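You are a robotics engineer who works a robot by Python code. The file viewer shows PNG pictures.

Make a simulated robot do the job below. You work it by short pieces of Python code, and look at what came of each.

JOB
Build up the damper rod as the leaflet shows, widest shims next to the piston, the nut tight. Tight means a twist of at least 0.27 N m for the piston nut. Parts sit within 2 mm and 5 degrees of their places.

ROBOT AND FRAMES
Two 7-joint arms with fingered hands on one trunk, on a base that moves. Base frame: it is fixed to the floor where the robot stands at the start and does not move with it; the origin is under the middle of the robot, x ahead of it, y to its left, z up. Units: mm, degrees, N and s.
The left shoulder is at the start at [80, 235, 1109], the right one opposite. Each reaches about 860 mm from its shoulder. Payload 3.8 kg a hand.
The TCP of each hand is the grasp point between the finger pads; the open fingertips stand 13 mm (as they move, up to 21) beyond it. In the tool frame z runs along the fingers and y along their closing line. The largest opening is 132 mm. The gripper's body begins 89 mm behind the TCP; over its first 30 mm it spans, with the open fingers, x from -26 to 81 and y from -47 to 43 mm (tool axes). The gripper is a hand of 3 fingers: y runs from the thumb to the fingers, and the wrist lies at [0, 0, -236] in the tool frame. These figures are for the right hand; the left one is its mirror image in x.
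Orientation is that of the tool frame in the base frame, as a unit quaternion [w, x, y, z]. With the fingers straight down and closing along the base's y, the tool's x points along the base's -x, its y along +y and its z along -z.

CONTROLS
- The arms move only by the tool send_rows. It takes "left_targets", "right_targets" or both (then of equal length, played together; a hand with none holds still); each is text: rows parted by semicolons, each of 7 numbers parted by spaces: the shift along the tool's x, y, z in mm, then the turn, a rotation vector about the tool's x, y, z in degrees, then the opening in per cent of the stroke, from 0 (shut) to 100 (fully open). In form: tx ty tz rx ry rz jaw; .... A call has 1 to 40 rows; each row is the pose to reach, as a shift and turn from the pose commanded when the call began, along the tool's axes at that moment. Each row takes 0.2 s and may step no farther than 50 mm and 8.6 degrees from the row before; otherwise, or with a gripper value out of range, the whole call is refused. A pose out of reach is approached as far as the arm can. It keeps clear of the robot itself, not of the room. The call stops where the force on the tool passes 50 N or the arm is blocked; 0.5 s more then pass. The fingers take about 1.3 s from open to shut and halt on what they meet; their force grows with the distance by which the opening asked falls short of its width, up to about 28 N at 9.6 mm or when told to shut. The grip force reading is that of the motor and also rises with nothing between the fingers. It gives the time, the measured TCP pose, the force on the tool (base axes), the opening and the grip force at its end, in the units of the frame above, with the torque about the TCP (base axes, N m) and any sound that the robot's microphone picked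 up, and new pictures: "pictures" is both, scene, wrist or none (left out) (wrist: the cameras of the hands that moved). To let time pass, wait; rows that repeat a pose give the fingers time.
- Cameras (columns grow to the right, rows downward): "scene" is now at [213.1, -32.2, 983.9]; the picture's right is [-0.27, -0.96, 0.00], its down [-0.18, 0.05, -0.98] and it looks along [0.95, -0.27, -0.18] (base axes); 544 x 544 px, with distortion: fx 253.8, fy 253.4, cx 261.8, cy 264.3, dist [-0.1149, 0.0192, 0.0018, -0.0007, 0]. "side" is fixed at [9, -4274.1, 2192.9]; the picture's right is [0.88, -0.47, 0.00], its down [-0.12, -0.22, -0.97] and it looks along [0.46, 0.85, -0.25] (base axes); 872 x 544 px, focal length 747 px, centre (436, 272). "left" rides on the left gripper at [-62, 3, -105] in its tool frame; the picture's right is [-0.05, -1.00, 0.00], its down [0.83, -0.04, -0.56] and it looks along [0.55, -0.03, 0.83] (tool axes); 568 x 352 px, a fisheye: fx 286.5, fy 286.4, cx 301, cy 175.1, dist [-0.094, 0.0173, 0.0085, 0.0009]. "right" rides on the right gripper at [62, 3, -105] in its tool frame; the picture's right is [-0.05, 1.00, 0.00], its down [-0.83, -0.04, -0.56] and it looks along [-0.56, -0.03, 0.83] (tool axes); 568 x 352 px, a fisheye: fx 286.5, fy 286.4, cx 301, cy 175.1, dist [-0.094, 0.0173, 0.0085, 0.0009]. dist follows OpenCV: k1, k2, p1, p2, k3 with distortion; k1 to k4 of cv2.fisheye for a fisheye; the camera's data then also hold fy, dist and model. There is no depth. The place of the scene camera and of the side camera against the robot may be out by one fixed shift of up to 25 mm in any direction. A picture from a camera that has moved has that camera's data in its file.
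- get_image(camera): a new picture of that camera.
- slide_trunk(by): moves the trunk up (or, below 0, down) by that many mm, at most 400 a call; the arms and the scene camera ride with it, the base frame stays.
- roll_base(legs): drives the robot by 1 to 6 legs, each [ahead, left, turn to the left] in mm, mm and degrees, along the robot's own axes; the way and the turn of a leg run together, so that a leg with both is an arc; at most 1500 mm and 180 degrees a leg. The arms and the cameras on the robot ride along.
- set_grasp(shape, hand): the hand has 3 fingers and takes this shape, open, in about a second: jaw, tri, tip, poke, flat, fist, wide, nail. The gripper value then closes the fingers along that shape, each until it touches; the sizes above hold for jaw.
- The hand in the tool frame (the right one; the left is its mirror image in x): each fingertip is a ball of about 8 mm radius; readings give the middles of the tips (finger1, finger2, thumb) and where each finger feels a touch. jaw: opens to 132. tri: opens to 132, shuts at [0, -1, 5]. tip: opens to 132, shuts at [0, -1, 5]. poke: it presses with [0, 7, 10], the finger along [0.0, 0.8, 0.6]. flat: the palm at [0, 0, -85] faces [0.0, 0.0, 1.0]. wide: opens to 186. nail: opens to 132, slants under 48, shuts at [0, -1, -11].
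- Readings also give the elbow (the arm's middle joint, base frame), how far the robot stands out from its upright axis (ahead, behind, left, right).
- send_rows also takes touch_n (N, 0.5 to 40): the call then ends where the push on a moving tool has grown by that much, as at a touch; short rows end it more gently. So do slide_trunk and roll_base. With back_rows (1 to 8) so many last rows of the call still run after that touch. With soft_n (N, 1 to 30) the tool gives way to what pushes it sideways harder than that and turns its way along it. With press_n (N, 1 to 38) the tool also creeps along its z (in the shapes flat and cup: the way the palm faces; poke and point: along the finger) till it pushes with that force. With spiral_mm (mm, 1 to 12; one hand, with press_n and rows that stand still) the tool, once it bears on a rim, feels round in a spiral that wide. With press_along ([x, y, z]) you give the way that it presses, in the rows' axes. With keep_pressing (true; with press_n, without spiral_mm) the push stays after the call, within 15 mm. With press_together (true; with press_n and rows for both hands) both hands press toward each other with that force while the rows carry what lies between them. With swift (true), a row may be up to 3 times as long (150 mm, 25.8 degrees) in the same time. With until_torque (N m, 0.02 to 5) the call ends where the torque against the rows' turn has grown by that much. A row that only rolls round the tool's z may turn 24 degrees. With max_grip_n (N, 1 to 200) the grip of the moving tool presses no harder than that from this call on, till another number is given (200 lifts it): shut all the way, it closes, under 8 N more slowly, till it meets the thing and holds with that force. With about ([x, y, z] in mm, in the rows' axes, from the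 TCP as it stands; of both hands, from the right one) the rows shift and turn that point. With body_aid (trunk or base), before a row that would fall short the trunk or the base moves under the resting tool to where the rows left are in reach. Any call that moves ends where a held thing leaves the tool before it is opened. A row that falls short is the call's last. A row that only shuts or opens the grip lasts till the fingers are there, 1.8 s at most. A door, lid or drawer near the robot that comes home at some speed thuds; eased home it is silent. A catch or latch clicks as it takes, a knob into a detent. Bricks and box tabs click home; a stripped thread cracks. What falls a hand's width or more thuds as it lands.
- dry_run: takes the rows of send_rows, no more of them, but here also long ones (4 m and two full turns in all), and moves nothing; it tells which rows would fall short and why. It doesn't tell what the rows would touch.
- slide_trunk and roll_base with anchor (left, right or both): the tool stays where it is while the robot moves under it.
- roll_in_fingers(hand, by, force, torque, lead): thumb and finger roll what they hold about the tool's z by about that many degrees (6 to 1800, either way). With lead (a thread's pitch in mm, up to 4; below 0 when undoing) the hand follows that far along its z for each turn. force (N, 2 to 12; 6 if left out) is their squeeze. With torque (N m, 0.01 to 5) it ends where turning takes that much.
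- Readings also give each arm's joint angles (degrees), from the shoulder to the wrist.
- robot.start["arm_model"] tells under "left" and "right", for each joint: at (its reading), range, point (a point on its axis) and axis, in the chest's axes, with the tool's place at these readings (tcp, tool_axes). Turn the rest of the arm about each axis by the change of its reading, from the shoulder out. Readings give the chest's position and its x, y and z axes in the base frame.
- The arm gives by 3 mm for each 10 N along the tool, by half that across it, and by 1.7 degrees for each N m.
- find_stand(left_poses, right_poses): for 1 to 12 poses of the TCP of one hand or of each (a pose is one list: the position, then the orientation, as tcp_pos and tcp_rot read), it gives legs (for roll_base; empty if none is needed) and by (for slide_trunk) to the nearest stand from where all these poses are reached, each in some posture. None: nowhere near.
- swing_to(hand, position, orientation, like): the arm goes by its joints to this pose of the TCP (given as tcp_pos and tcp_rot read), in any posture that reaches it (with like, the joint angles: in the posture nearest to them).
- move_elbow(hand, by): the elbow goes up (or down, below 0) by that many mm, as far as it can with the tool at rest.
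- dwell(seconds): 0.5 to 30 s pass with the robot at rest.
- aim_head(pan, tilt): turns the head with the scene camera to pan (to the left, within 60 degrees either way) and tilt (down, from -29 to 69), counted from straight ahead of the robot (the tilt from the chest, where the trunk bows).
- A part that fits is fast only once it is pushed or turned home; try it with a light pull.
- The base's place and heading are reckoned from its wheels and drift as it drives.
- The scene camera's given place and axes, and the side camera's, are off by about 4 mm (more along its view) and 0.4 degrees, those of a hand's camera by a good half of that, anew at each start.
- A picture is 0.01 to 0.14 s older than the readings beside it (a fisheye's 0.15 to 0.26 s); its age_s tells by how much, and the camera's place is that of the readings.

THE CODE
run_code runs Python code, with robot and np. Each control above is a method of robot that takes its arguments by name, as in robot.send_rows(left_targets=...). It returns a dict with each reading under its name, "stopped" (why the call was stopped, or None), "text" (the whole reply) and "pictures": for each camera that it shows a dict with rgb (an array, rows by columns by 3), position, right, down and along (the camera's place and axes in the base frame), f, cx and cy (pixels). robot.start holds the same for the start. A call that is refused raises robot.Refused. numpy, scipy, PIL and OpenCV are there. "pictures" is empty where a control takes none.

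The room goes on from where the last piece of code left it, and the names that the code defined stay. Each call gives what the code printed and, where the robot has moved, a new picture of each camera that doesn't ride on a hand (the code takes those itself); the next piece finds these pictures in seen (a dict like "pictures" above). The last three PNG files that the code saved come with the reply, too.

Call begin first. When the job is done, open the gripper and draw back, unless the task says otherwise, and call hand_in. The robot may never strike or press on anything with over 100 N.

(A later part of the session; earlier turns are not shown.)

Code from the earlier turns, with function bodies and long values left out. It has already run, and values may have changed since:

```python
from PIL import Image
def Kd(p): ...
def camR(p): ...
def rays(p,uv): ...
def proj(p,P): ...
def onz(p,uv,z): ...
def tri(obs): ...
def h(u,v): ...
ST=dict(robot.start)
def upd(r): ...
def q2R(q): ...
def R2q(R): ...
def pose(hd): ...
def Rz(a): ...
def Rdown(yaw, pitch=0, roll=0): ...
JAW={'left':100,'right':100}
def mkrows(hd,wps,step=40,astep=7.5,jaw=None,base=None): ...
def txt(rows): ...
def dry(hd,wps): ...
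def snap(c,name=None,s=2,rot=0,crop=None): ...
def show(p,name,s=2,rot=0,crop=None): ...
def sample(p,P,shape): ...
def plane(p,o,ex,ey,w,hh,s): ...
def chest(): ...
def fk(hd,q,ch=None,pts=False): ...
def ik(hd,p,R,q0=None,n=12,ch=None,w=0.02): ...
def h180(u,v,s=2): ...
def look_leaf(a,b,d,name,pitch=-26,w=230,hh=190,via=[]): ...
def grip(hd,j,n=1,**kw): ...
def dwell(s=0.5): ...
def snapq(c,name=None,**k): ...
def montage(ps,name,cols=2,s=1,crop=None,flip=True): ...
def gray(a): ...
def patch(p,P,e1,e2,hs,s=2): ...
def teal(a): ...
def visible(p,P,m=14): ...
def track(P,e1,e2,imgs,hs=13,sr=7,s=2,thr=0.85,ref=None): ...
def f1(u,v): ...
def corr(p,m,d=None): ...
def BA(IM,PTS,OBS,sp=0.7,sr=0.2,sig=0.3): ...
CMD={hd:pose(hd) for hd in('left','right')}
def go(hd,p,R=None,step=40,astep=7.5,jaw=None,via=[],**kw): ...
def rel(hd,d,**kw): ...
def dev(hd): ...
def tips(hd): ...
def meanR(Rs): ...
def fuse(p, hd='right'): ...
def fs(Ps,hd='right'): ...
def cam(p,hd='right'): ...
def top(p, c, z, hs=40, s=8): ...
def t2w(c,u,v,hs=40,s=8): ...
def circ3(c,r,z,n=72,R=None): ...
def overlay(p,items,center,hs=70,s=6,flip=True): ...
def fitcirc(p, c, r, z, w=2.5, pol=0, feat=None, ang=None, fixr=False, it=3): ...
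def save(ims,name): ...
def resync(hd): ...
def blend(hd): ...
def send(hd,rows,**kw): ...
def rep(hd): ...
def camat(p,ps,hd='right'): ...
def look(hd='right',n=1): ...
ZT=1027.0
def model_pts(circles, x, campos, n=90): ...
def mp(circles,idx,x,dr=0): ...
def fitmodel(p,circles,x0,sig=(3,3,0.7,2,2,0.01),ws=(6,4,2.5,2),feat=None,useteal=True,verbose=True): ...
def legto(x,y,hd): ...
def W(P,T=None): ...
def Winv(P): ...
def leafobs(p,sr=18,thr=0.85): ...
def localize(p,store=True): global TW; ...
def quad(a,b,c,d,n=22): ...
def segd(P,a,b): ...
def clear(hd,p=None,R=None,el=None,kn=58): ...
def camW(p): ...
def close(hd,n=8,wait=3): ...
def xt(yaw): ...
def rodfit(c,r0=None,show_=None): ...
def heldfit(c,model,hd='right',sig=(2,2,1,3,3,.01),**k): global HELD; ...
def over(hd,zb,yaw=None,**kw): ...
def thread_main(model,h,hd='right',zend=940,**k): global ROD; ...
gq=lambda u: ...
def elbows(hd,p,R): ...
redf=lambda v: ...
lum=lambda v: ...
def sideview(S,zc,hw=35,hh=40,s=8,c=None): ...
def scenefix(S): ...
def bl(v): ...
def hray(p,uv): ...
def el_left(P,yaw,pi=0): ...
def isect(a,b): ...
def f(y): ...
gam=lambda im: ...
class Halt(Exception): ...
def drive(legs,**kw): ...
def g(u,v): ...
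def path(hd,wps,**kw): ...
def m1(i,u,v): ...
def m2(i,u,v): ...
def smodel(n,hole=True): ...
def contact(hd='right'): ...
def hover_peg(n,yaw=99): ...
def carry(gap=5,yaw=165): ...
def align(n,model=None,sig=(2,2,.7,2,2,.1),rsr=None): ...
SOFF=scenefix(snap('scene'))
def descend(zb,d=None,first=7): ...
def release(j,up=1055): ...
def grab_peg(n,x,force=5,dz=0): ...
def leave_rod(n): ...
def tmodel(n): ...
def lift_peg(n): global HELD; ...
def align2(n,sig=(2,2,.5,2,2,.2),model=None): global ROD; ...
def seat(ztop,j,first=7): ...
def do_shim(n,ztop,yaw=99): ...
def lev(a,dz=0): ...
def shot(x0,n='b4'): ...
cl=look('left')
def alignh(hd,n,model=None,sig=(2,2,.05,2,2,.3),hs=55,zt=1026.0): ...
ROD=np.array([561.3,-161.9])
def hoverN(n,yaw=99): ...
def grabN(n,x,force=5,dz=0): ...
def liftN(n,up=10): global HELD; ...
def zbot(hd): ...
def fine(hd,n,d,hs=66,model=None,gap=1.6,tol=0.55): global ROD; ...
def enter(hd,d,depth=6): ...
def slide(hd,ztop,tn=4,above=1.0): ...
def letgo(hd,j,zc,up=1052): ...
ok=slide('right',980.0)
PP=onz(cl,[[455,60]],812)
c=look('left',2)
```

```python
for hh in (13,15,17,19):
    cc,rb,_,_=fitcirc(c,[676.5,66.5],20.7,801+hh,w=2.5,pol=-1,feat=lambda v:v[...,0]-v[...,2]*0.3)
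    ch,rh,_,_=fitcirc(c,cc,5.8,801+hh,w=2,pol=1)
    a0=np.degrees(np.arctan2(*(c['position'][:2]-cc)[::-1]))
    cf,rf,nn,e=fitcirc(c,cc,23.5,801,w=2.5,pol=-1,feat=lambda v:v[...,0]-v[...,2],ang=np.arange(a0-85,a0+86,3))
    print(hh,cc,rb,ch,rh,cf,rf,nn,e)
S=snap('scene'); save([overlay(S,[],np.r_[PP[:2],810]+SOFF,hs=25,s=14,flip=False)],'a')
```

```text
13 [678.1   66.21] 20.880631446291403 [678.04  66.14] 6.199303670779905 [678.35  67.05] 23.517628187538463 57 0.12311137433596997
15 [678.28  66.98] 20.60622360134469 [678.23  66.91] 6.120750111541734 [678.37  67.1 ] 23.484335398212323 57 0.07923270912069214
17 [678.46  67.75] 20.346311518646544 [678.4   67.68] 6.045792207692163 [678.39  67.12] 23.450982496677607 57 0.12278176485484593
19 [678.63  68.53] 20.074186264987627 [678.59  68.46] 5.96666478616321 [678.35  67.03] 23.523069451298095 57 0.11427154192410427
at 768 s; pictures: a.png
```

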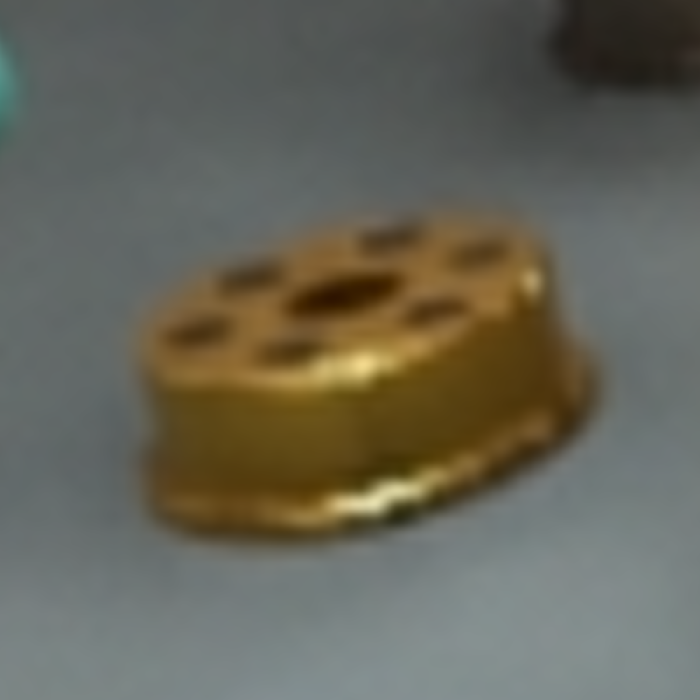

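```python
PP=np.array([678.3,67.05])
r=go('left',[*PP,835],step=8,jaw=58/1.32,touch_n=2.5)
if r['stopped']: raise Halt()
r=go('left',[*PP,816.3],step=3,touch_n=2); rep('left')
if r['stopped']: raise Halt()
close('left',12,wait=4)
zg=CMD['left'][0][2]
r=rel('left',[0,0,12],step=4); rep('left')
pm=[(20.7,15.3,'all'),(6.15,15.3,'all')]
HELD=np.array([0,0,zg-801]); c=look('left',2); x,P=heldfit(c,pm,hd='left',sig=(2,2,.3,3,3,.2)); print(HELD)
save([gam(overlay(c,[(P[::2],(0,255,0))],x[:3],hs=85,s=5))],'a')
```

```text
left t 771.8 pos [678.5  68.2 815.6] cmd [678.34  67.28 816.16] z [-0.  0. -1.] yaw 72.0 F [-0.7, -0.3, 0.0] T [0.01, -0.05, -0.01] w 58.2 gf 0.0 touch None tips [[-12.0, 37.5, 4.4], [12.4, 36.3, 5.3], [0.1, -38.3, 4.7]] q [ 95.  67. -82.  88. -88.  75.  25.]
left t 774.2 pos [678.5  68.  815.8] cmd [678.34  67.28 816.16] z [-0.  0. -1.] yaw 72.0 F [-0.4, 0.6, 0.2] T [0.01, -0.01, 0.02] w 33.4 gf 8.7 touch [[-10.4, 20.7, 5.3], [8.1, 19.2, 4.4], [-0.8, -19.1, 4.4]] tips [[-12.2, 25.6, 5.3], [12.0, 24.3, 5.5], [-0.1, -25.5, 3.8]] q [ 95.  67. -82.  88. -88.  75.  25.]
left t 775.3 pos [678.   67.8 830. ] cmd [678.28  67.37 828.47] z [-0.  0. -1.] yaw 71.9 F [-0.3, 0.0, -0.5] T [-0.01, -0.01, 0.01] w 33.0 gf 12.2 touch [[-10.0, 20.6, 5.0], [9.1, 20.0, 5.5], [-1.0, -19.4, 4.5]] tips [[-12.2, 25.6, 5.3], [12.0, 24.3, 5.5], [-0.2, -25.3, 4.3]] q [ 96.  68. -82.  89. -87.  76.  25.]
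fit [676.8   67.26 813.08   0.08   0.11   0.09] n 175 / 180 med 0.11 inl 0.98
[ 0.61  1.35 15.39]
at 776 s; pictures: scene, side, a.png
```

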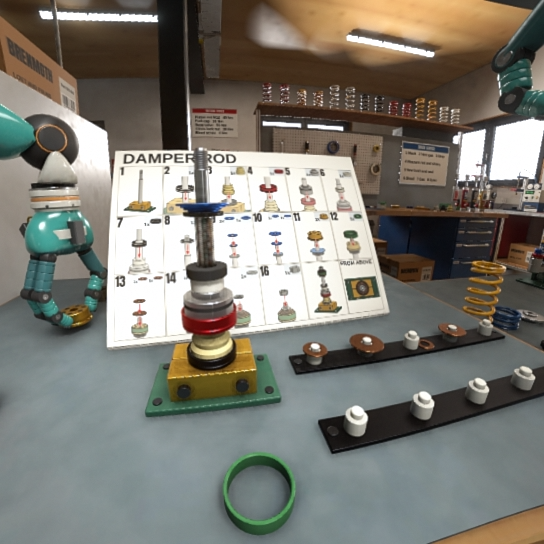

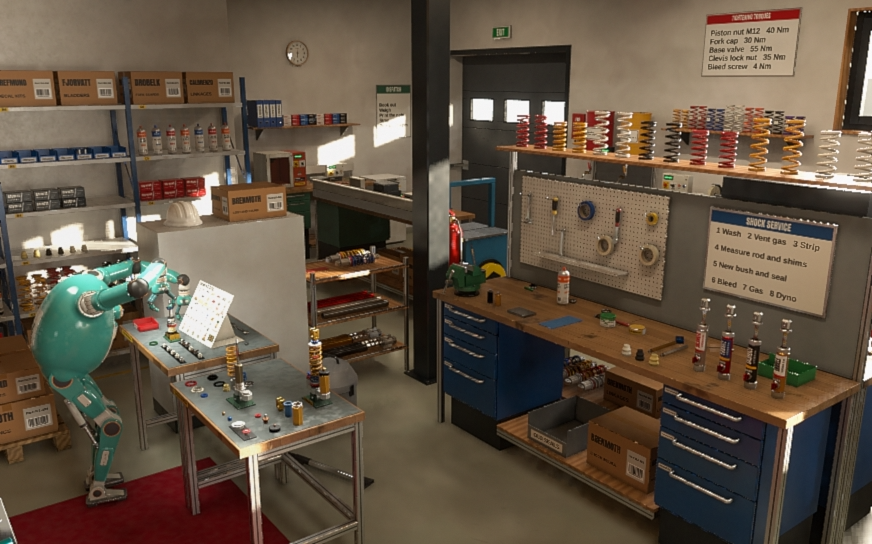

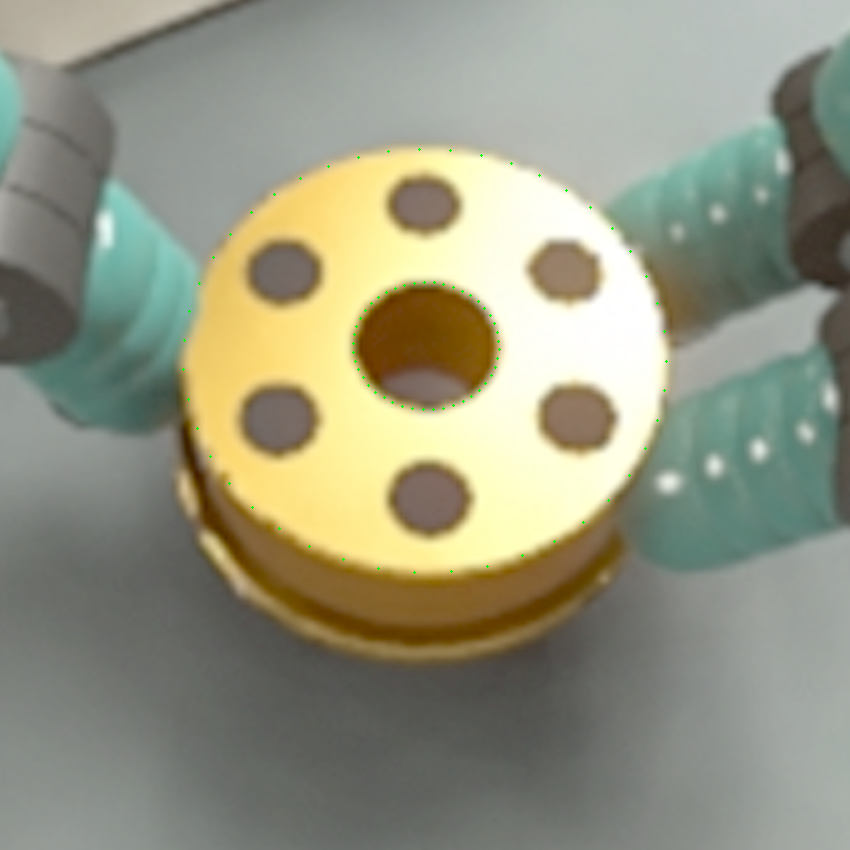

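```python
path('left',[([660,80,880],Rdown(72)),([570,70,970],Rdown(55)),([540,-60,1065],Rdown(15))],step=22)
ROD=np.array([560.3,-162.2]); R=Rdown(15)
r=go('left',np.r_[ROD-26*np.array([np.cos(np.radians(15)),np.sin(np.radians(15))]),1026+14]-R@HELD,R,step=14)
c=look('left',2); x,P=heldfit(c,pm,hd='left',sig=(2,2,.05,3,3,.2)); print(HELD)
rr,P2=fitmodel(c,[(4.55,0,'all')],[*ROD,1026],sig=(3,3,.01,.01,.01,.08),ws=(6,4,3,2,1.5),useteal=False,feat=lum)
r2,P3=fitmodel(c,[(22,0,'near')],[*ROD,981.5],sig=(3,3,.01,.01,.01,.3),ws=(4,3,2,1.5))
save([overlay(c,[(P[::2],(0,255,0)),(P2[::3],(255,0,0)),(P3,(255,255,0))],[*ROD,1030],hs=100,s=4)],'a')
```

```text
fit [ 535.12 -169.54 1040.46   -0.81    1.38   -0.02] n 179 / 180 med 0.18 inl 0.94
[ 0.85  1.26 15.39]
fit [ 559.23 -162.84 1026.      0.     -0.      0.12] n 90 / 90 med 0.18 inl 0.69
fit [ 563.04 -159.79  981.5    -0.      0.     -0.04] n 21 / 21 med 0.60 inl 0.48
at 783 s; pictures: scene, side, a.png
```

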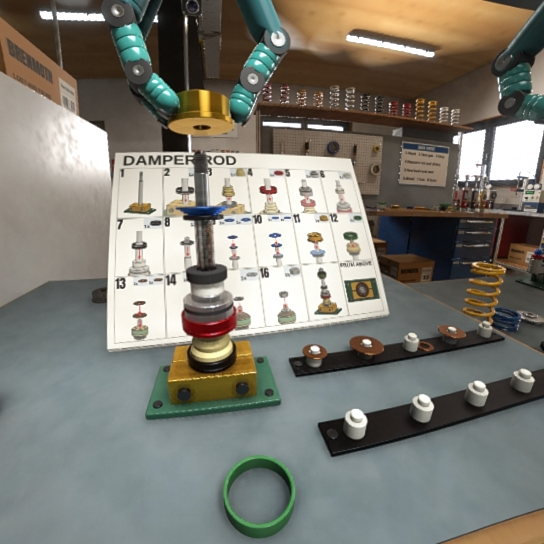

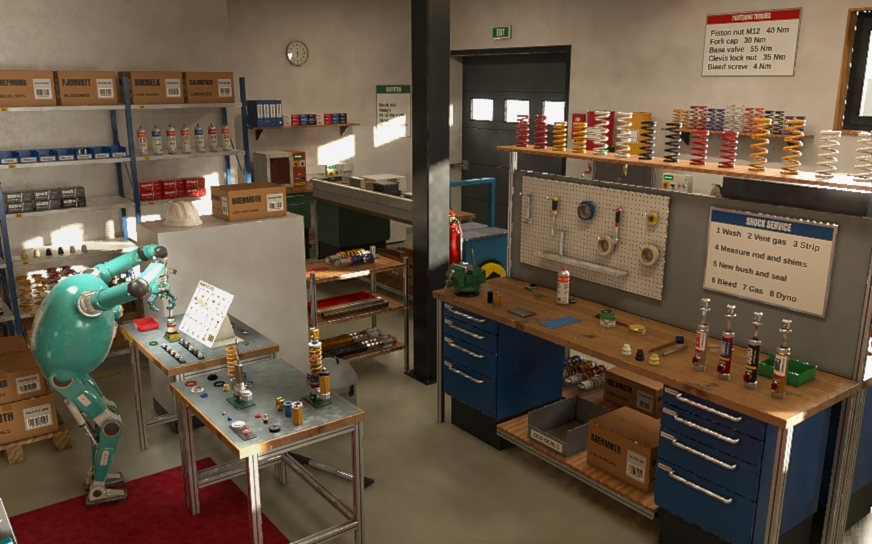

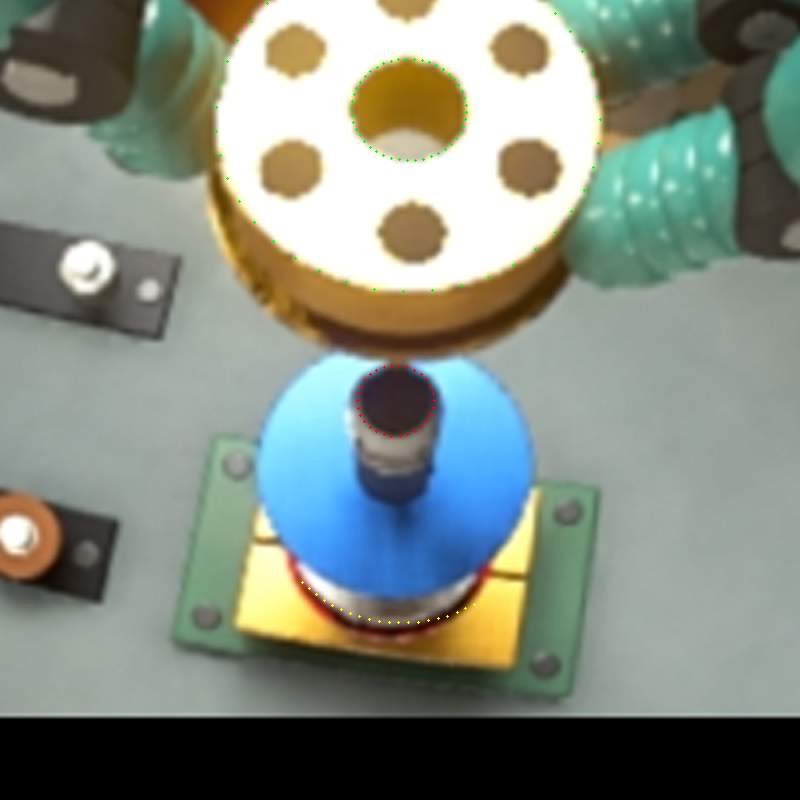

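```python
blue=lambda v:v[...,2]-v[...,0]
r2,P3=fitmodel(c,[(22,0,'all')],[559.2,-162.8,981.5],sig=(3,3,.01,.01,.01,.3),ws=(6,4,3,2,1.5),feat=blue,useteal=False)
ROD=np.array([559.5,-162.7])
over('left',1026+10,step=9); r=over('left',1026+2.5,step=2.5,touch_n=2); rep('left')
c=look('left',2); S=snap('scene'); x,P=heldfit(c,pm,hd='left',sig=(2,2,.05,3,3,.2)); print(HELD)
r3,P3=fitmodel(c,[(22,0,'all')],r2[:3],sig=(3,3,.01,.01,.01,.1),ws=(4,3,2,1.5),feat=blue,useteal=False)
save([overlay(c,[(P[::2],(0,255,0)),(P3,(255,0,0)),(circ3(ROD,4.55,1026,24),(255,0,0))],[*ROD,1026],hs=80,s=4),sideview(S,ZT,30,25,10)[0]],'a')
```

```text
fit [ 559.   -162.68  981.5    -0.      0.      0.16] n 90 / 90 med 0.18 inl 0.92
left t 785.3 pos [ 561.3 -162.4 1043.1] cmd [ 560.82 -163.36 1043.69] z [ 0.  0. -1.] yaw 15.1 F [0.4, 0.1, -0.5] T [0.01, 0.02, 0.04] w 32.9 gf 11.9 touch [[-10.1, 19.7, 4.7], [9.1, 19.0, 4.8], [-1.6, -19.2, 3.8]] tips [[-12.2, 25.6, 5.3], [12.0, 24.3, 5.5], [-0.2, -25.3, 4.3]] q [121.  50. -71. 102. -71.  96.   7.]
fit [ 559.78 -162.37 1028.29   -0.78    0.86    0.02] n 179 / 180 med 0.20 inl 0.93
[ 0.73  1.23 15.4 ]
fit [ 558.66 -163.34  981.5    -0.      0.      0.18] n 68 / 90 med 0.20 inl 0.82
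at 786 s; pictures: scene, side, a.png
```

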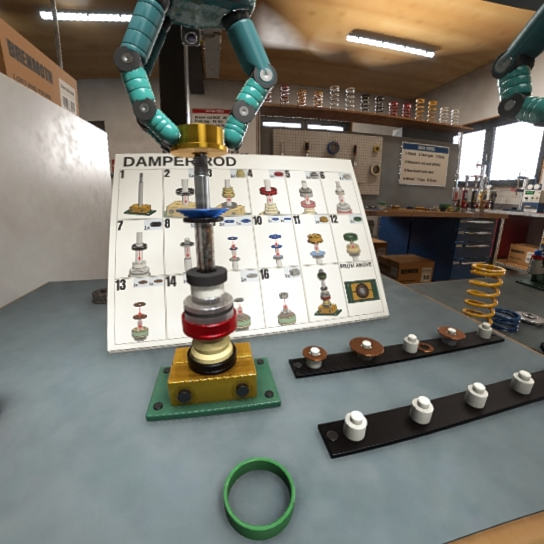

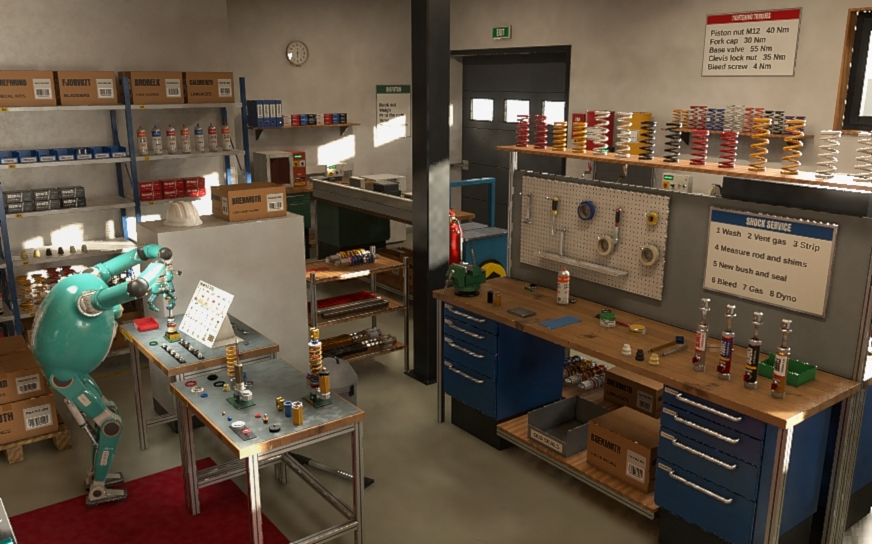

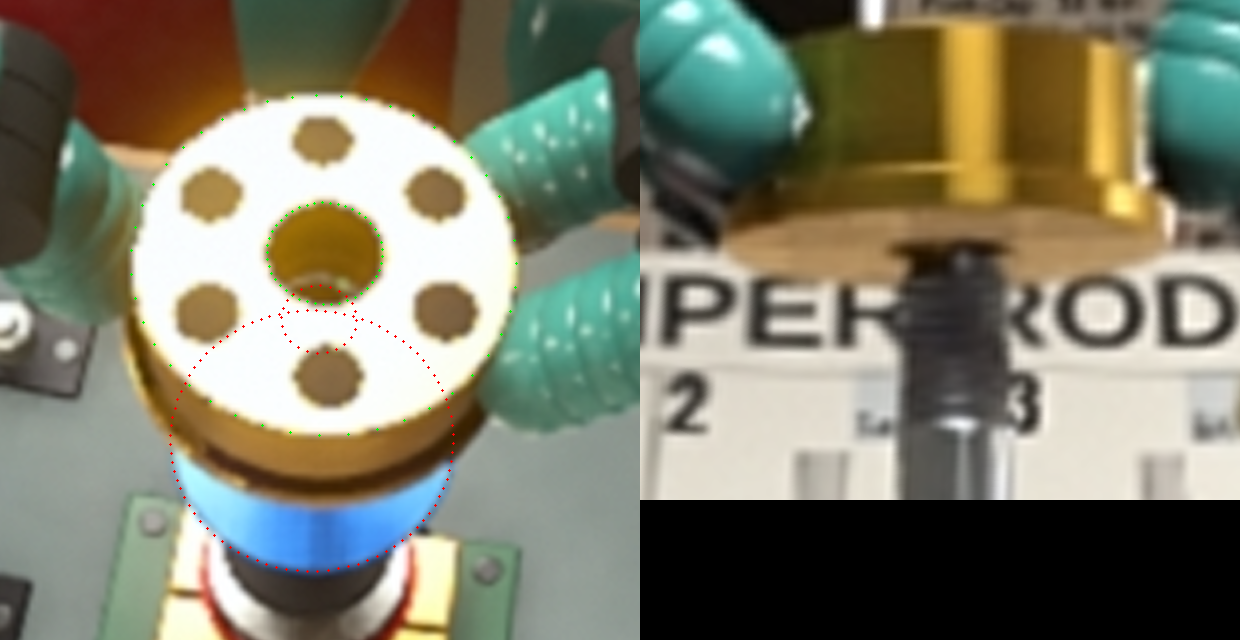

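```python
rel('left',[-0.6,-0.6,-0.5])
r=rel('left',[0,0,-9],step=0.7,touch_n=3); rep('left')
if not r['stopped']:
    r=rel('left',[0,0,-12],step=1,touch_n=4); rep('left')
c=look('left'); S=snap('scene'); print(zbot('left'))
save([overlay(c,[],[*ROD,zbot('left')],hs=80,s=4),sideview(S,zbot('left'),30,25,10)[0]],'a')
```

```text
left t 789.1 pos [ 560.5 -162.  1034.4] cmd [ 560.6  -163.49 1034.18] z [ 0.  0. -1.] yaw 15.1 F [-0.8, 0.3, -0.3] T [0.0, -0.05, -0.02] w 32.9 gf 12.0 touch [[-10.7, 20.1, 5.1], [8.5, 19.5, 5.5], [-0.5, -19.0, 4.5]] tips [[-12.2, 25.6, 5.3], [12.0, 24.3, 5.5], [-0.2, -25.3, 4.3]] q [120.  50. -71. 103. -72.  95.   7.]
left t 791.9 pos [ 560.  -163.5 1022.4] cmd [ 560.5  -163.49 1022.21] z [ 0.  0. -1.] yaw 15.1 F [-0.1, -0.5, -0.8] T [0.02, 0.0, -0.01] w 32.9 gf 12.1 touch [[-10.2, 20.5, 5.2], [9.2, 18.2, 4.6], [-0.8, -18.3, 4.3]] tips [[-12.2, 25.6, 5.3], [12.3, 22.8, 5.4], [-0.2, -25.3, 4.3]] q [119.  50. -72. 104. -73.  94.   8.]
1006.8179455185405
at 792 s; pictures: scene, side, a.png
```

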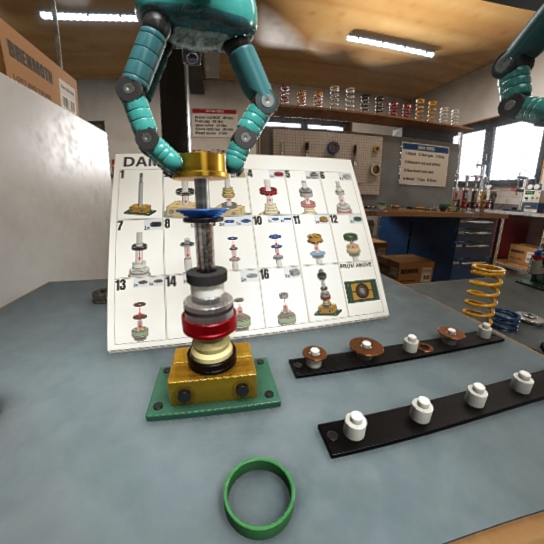

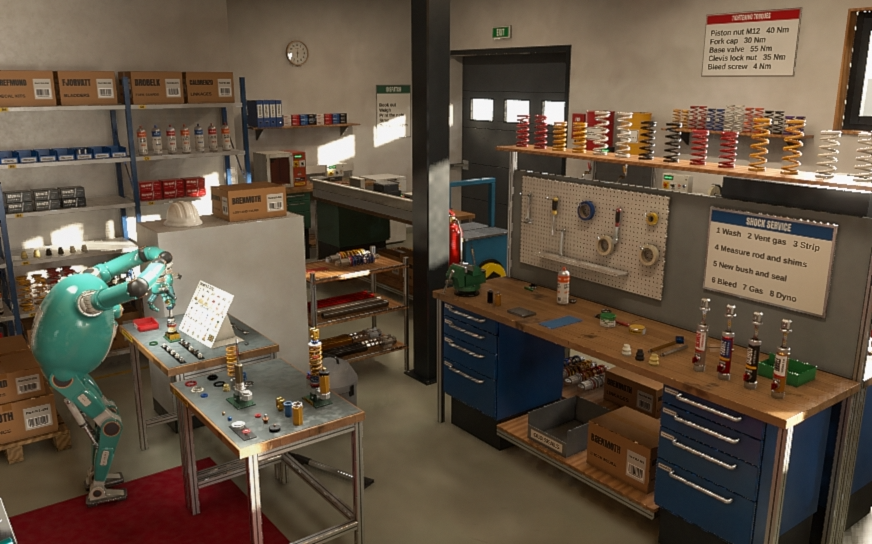

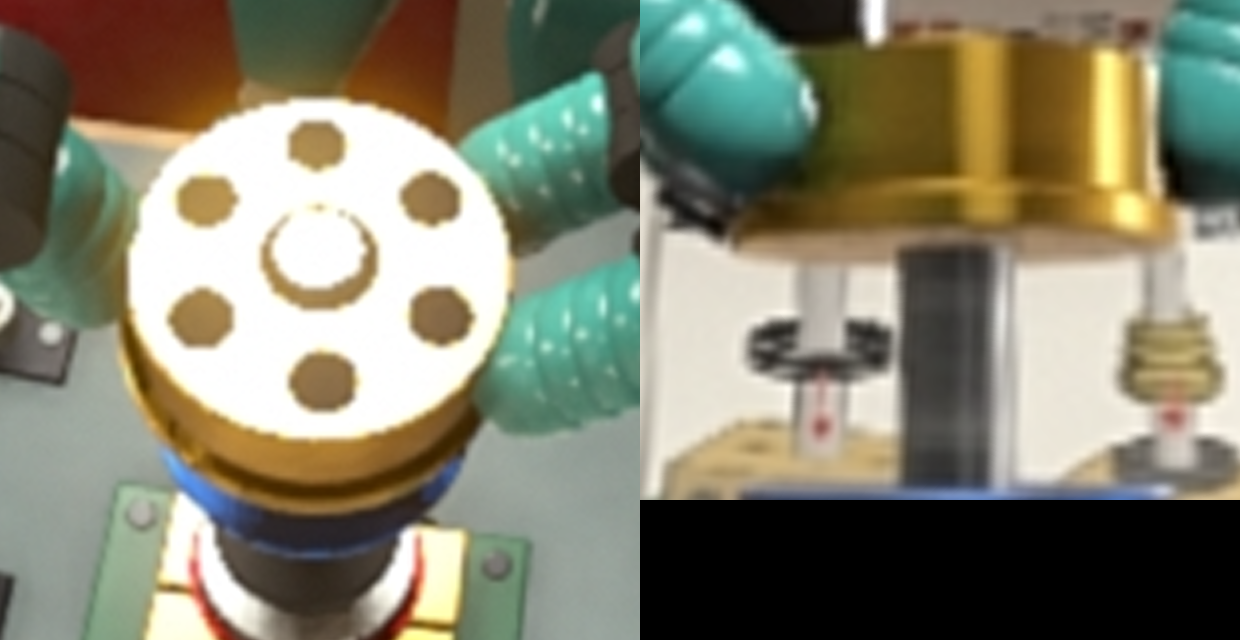

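```python
r=rel('left',[0,0,984-zbot('left')],step=1.5,touch_n=4); rep('left')
if not r['stopped']:
    r=rel('left',[0,0,-5],step=0.5,touch_n=2.5); rep('left'); print(zbot('left'))
if zbot('left')<983.5: save(letgo('left',62/1.32,990,up=1060),'a')
```

```text
left t 796.0 pos [ 560.7 -164.6  998.5] cmd [ 560.53 -163.68  999.25] z [ 0.  0. -1.] yaw 15.1 F [-0.3, 0.1, -0.1] T [0.0, -0.01, -0.02] w 31.6 gf 12.7 touch [[-10.8, 19.9, 5.5], [8.3, 17.2, 4.6], [-1.0, -19.1, 5.0]] tips [[-12.2, 25.6, 5.3], [12.3, 22.8, 5.4], [0.2, -25.3, 4.4]] q [117.  50. -73. 106. -76.  92.   8.]
STOPPED: stopped in row 7 (left hand): the force on the tool changed by as much as was asked; the commanded pose now lies on the row's line, as far along as th
left t 797.9 pos [ 560.5 -164.5  998.3] cmd [ 560.5 -164.5  998.3] z [ 0.  0. -1.] yaw 15.1 F [-0.9, -0.7, 1.2] T [-0.02, -0.01, -0.05] w 31.7 gf 12.3 touch [[-10.2, 20.1, 5.0], [9.3, 18.7, 5.2], [-1.3, -19.1, 5.0]] tips [[-12.2, 25.6, 5.3], [12.3, 22.8, 5.4], [0.2, -25.3, 4.4]] q [117.  50. -73. 106. -76.  92.   8.]
982.9039161796189
at 802 s; pictures: scene, side, a.png
```

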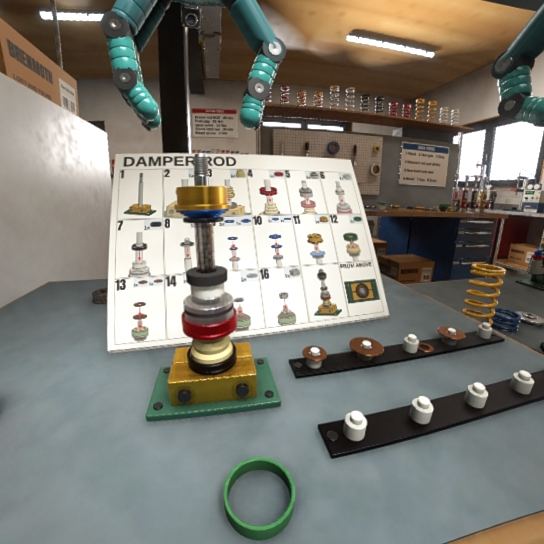

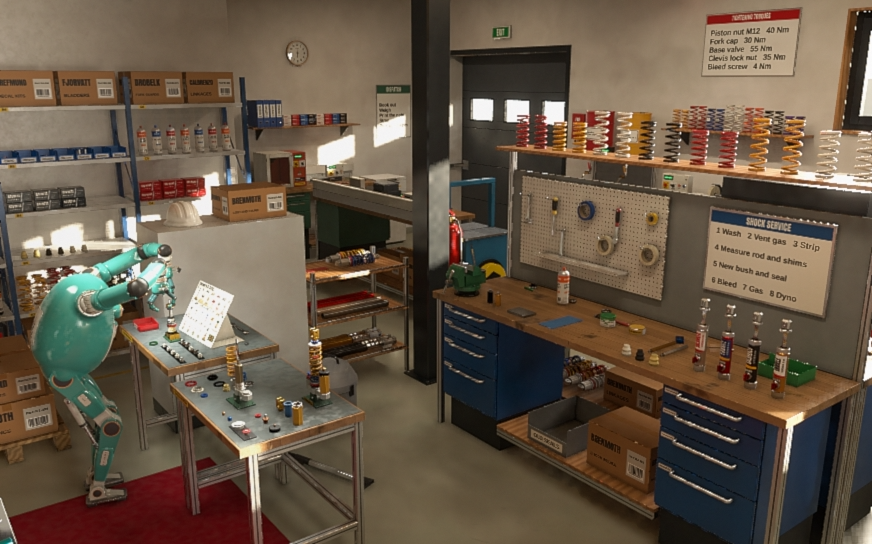

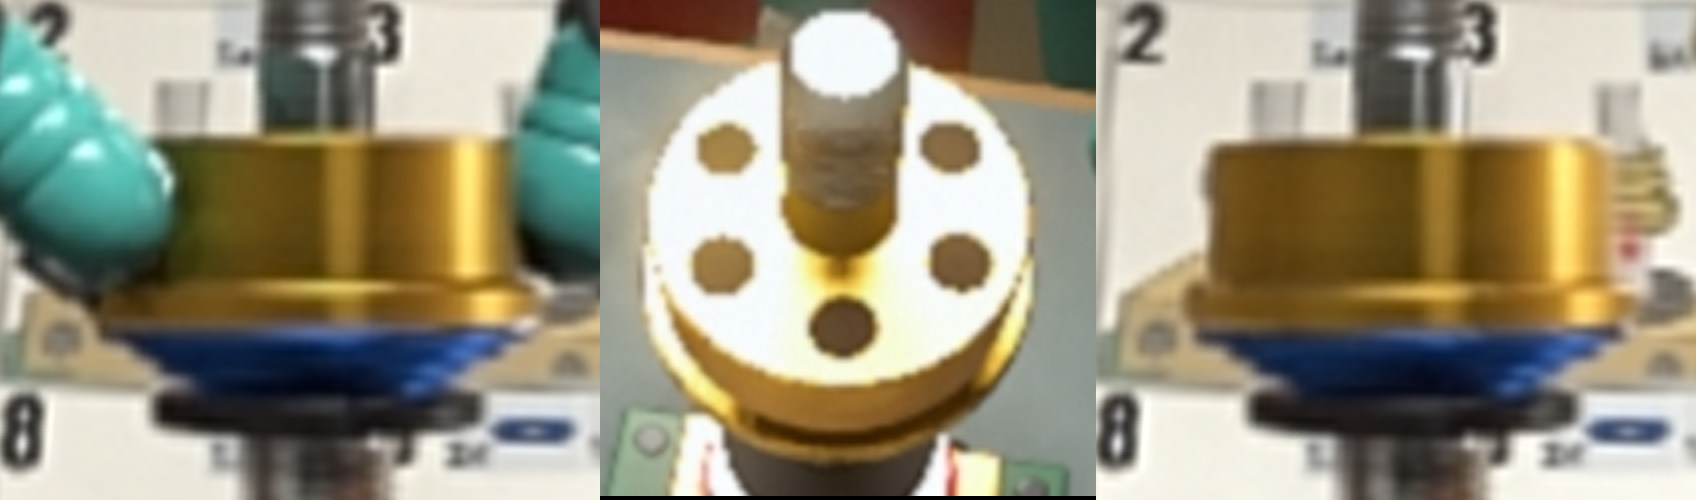

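```python
path('left',[([530,-20,1065],Rdown(30)),([490,80,1050],Rdown(50))],step=35)
r=upd(robot.set_grasp(shape='jaw',hand='right')); JAW['right']=100
S=snap('scene'); print(S['position'], onz(S,[[259,493]],812+SOFF[2])-SOFF)
GB=W(np.array([442.,-207.])); print(GB)
for yaw in (120,150,170):
    print(yaw,dry('right',[([480,-330,930],Rdown(yaw)),([*GB,880],Rdown(yaw)),([*GB,815],Rdown(yaw))]))
    print(elbows('right',np.r_[GB,815],Rdown(yaw)))
```

```text
[ 347.  -205.2 1004.4] [ 452.97 -210.72  812.  ]
[ 456.33 -210.95]
120 every row is in reach
right fingertips at the last pose, as now bent (base frame): [[402.0, -255.0, 810.0], [390.0, -235.0, 810.0], [520.0, -173.0, 811.0]]
[(array([110.24,  36.91, -94.17, 121.16, -96.47,  70.89,  77.77]), array([ 513.93, -486.67, 1151.85]))]
150 every row is in reach
right fingertips at the last pose, as now bent (base frame): [[432.0, -277.0, 810.0], [411.0, -265.0, 810.0], [493.0, -146.0, 811.0]]
[(array([110.35,  36.91, -94.27, 121.16, -96.43,  70.78,  47.78]), array([ 513.93, -486.49, 1152.36]))]
170 every row is in reach
right fingertips at the last pose, as now bent (base frame): [[456.0, -281.0, 810.0], [432.0, -277.0, 810.0], [469.0, -137.0, 811.0]]
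[(array([110.36,  36.9 , -94.28, 121.16, -96.42,  70.76,  27.78]), array([ 513.93, -486.47, 1152.42]))]
at 806 s; pictures: scene, side
```

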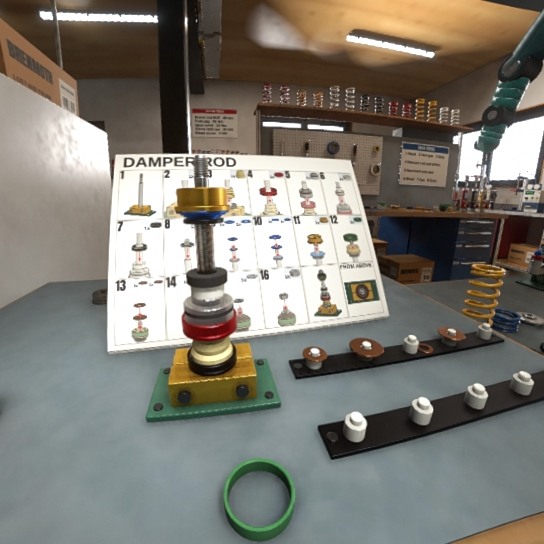

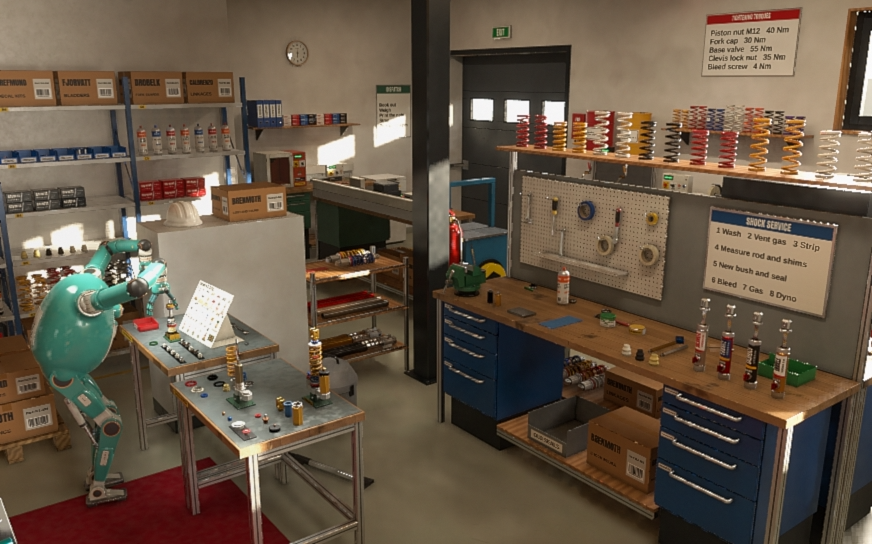

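```python
GB=np.array([454.5,-211])
path('right',[([475,-340,950],Rdown(130)),([460,-260,880],Rdown(145))],step=25,jaw=66/1.32)
r=go('right',[*GB,855],step=10,touch_n=2.5); rep('right'); print(clear('right'))
c=look('right',2)
Image.fromarray(gam(c['rgb'])).resize((1136,704),Image.BICUBIC).save('b.png')
save([gam(overlay(c,[],[*GB,810],hs=70,s=6)),gam(top(c,GB,813,40,8))],'a')
```

```text
right t 811.5 pos [ 453.3 -210.9  854.4] cmd [ 454.1  -210.97  854.8 ] z [ 0.  0. -1.] yaw 145.1 F [0.1, 0.0, 0.1] T [0.02, 0.0, -0.01] w 65.7 gf 0.0 touch None tips [[11.9, 40.5, 5.1], [-12.5, 40.6, 5.3], [0.4, -42.8, 4.2]] q [108.  39. -85. 123. -93.  79.  52.]
{'rod': ('t1', 65)}
at 812 s; pictures: scene, side, b.png, a.png
```

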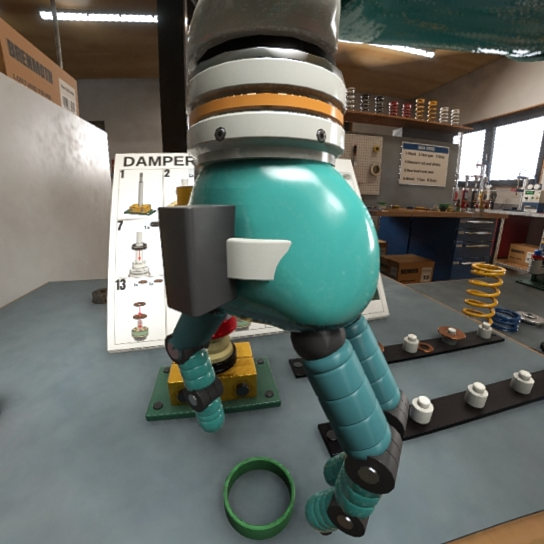

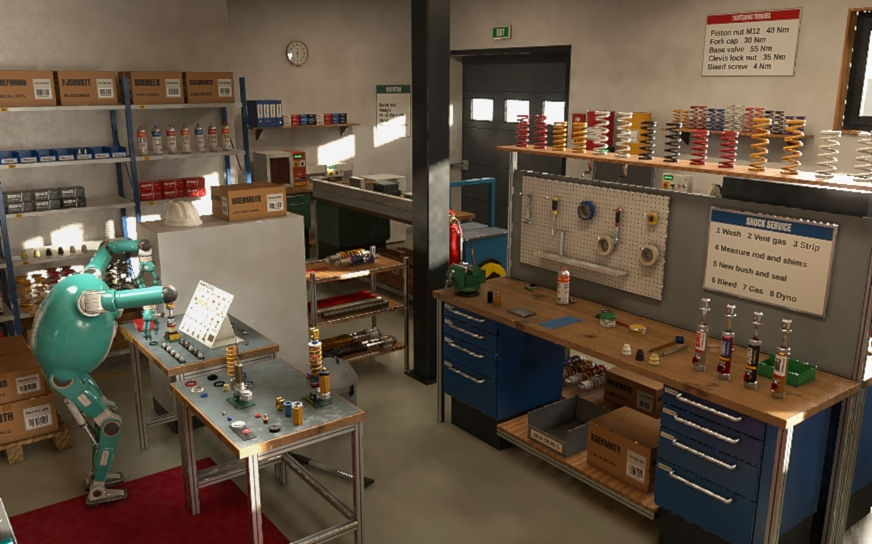

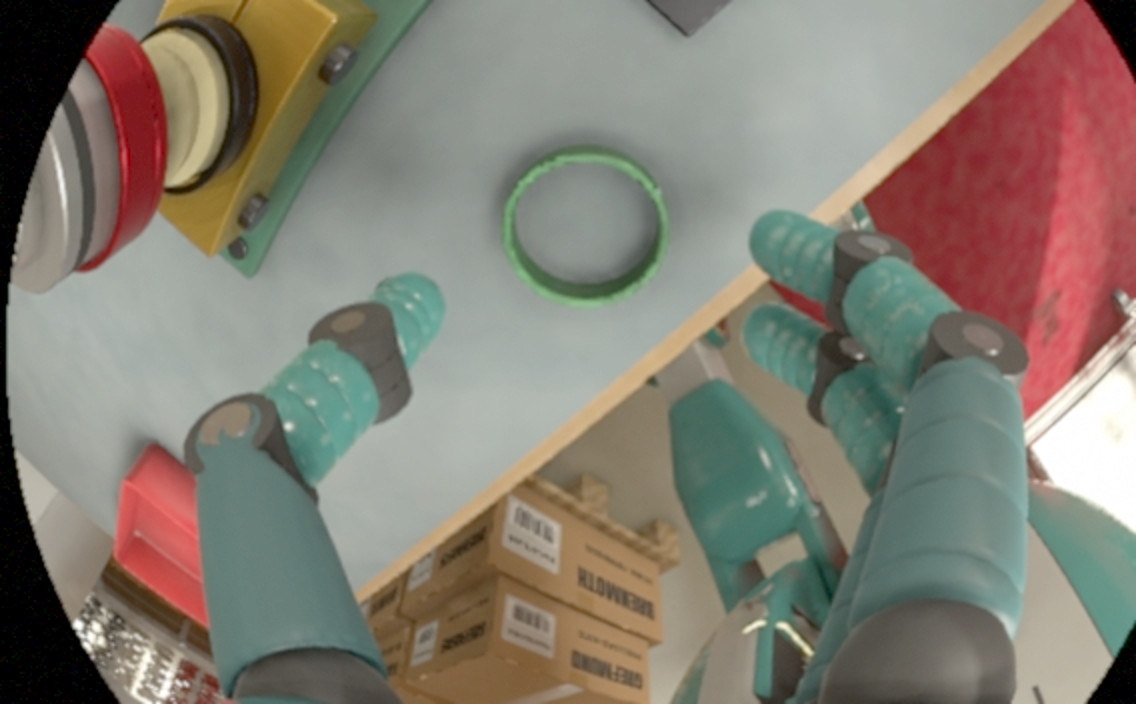

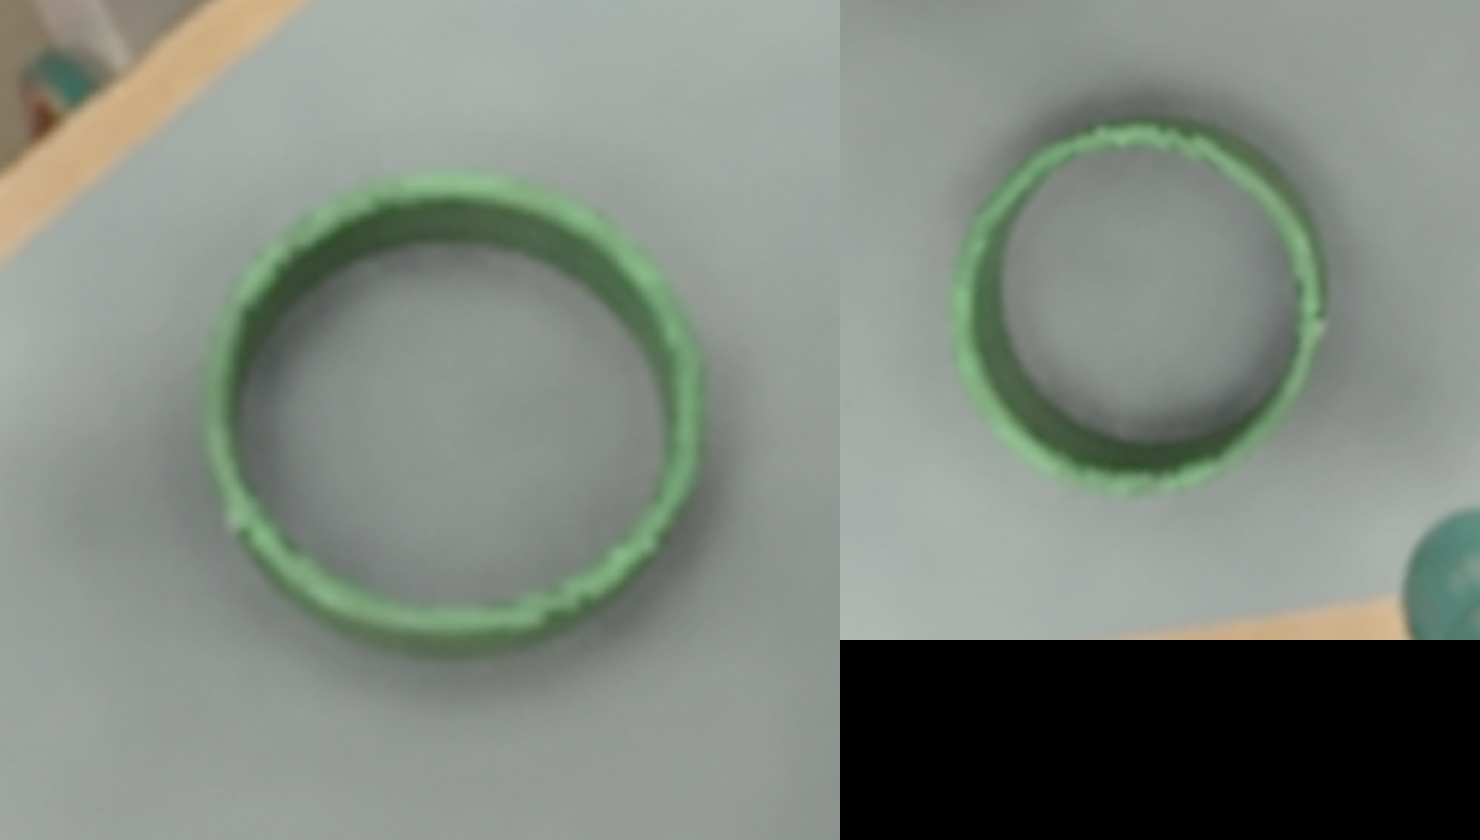

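```python
green=lambda v:v[...,1]-0.5*(v[...,0]+v[...,2])
a0=np.degrees(np.arctan2(*(c['position'][:2]-GB)[::-1]))
near=np.arange(a0-80,a0+81,3); far=near+180
import types
_teal=teal; teal=lambda v:np.zeros(v.shape[:-1],bool)
c0=np.array([456.5,-208.0])
ob=fitcirc(c,c0,23.2,801,w=2.5,pol=-1,feat=green,ang=near); ib=fitcirc(c,ob[0],20.8,801,w=2.5,pol=1,feat=green,ang=far); print('bottom',ob,ib)
for hh in (8,10,12,14):
    ot=fitcirc(c,ob[0],23.2,801+hh,w=2.5,pol=-1,feat=green,ang=far); it=fitcirc(c,ob[0],20.8,801+hh,w=2.5,pol=1,feat=green,ang=near); print(hh,ot,it)
teal=_teal
```

```text
bottom (array([ 452.  , -204.64]), np.float64(25.02610319424279), 54, 0.10030104858924638) (array([ 452.16, -204.69]), np.float64(22.31530076200443), 54, 0.09356849485345542)
8 (array([ 454.29, -206.58]), np.float64(23.590939268174115), 54, 0.05401131159274364) (array([ 454.5 , -206.74]), np.float64(21.219749131096055), 54, 0.09129417912659932)
10 (array([ 454.84, -207.09]), np.float64(23.206837094778844), 54, 0.04521779837695483) (array([ 455.09, -207.25]), np.float64(20.95915123765955), 54, 0.09340524871529787)
12 (array([ 454.67, -206.94]), np.float64(22.34976254763651), 54, 0.07572882638028133) (array([ 455.71, -207.8 ]), np.float64(20.63571115085237), 54, 0.09833035155993919)
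14 (array([ 448.75, -202.09]), np.float64(18.503386526626905), 46, 0.3301344712817773) (array([ 456.17, -208.26]), np.float64(20.44602727175823), 54, 0.07448593954632976)
at 812 s; pictures: none, as the robot has not moved
```

```python
green=lambda v:200*np.log((v[...,1]+5)/(0.5*(v[...,0]+v[...,2])+5))
teal=lambda v:np.zeros(v.shape[:-1],bool)
near=np.arange(a0-55,a0+56,3); far=near+180
for hh in (8,9,10,11,12):
    it=fitcirc(c,[455,-207.2],20.9,801+hh,w=2,pol=1,feat=green,ang=np.arange(a0-85,a0+86,3)); ot=fitcirc(c,it[0],23.2,801+hh,w=2,pol=-1,feat=green,ang=np.arange(a0+95,a0+266,3))
    ob=fitcirc(c,it[0],ot[1],801,w=2.5,pol=-1,feat=green,ang=near,fixr=True); ib=fitcirc(c,it[0],it[1],801,w=2.5,pol=1,feat=green,ang=far,fixr=True)
    print(hh,it[:2],ot[:2],ob[0],ib[0])
teal=_teal
```

```text
8 (array([ 454.86, -206.87]), np.float64(20.63476277749448)) (array([ 454.31, -206.53]), np.float64(23.60568019093442)) [ 454.63 -206.79] [ 454.61 -206.88]
9 (array([ 455.14, -207.12]), np.float64(20.52104868154224)) (array([ 454.58, -206.78]), np.float64(23.422707126367413)) [ 454.85 -206.98] [ 454.51 -206.81]
10 (array([ 455.43, -207.39]), np.float64(20.384347816848845)) (array([ 454.9 , -207.08]), np.float64(23.281240750138156)) [ 454.94 -207.07] [ 454.43 -206.65]
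11 (array([ 455.76, -207.68]), np.float64(20.219341695008033)) (array([ 455.21, -207.35]), np.float64(23.122658514831603)) [ 455.08 -207.19] [ 454.3  -206.57]
12 (array([ 456.03, -207.94]), np.float64(20.09832768748925)) (array([ 455.51, -207.62]), np.float64(22.963860385802274)) [ 455.28 -207.33] [ 454.24 -206.41]
at 812 s; pictures: none, as the robot has not moved
```

```python
GB=np.array([454.8,-207.0])
r=upd(robot.set_grasp(shape='nail',hand='right')); JAW['right']=100
grip('right',47.5/1.32,n=4)
r=go('right',[*GB,822],step=8,touch_n=2.5); rep('right')
if r['stopped']: raise Halt()
bm=[(23.3,9.5,'far'),(20.7,9.5,'near'),(23.3,0,'near'),(20.7,0,'far')]
c=look('right',2); x,P=fitmodel(c,bm,[*GB,801],sig=(3,3,.3,.2,.2,.1),feat=green,useteal=False); p,R=c['tcp']; print(R.T@(x[:3]-p))
save([gam(overlay(c,[(P[::2],(255,0,0))],x[:3],hs=100,s=5))],'a')
```

```text
right t 817.3 pos [ 454.1 -206.4  821.7] cmd [ 454.62 -206.85  821.92] z [-0.  0. -1.] yaw 145.1 F [-0.2, -0.1, 0.6] T [-0.01, -0.01, -0.01] w 48.4 gf 0.2 touch None tips [[12.0, 31.2, -10.6], [-11.7, 30.7, -10.9], [0.1, -33.3, -11.8]] q [105.  37. -88. 121. -98.  77.  52.]
fit [ 453.54 -206.5   801.29   -0.1     0.03    0.15] n 176 / 176 med 0.20 inl 0.88
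[-1.07  0.33 20.64]
at 818 s; pictures: scene, side, a.png
```

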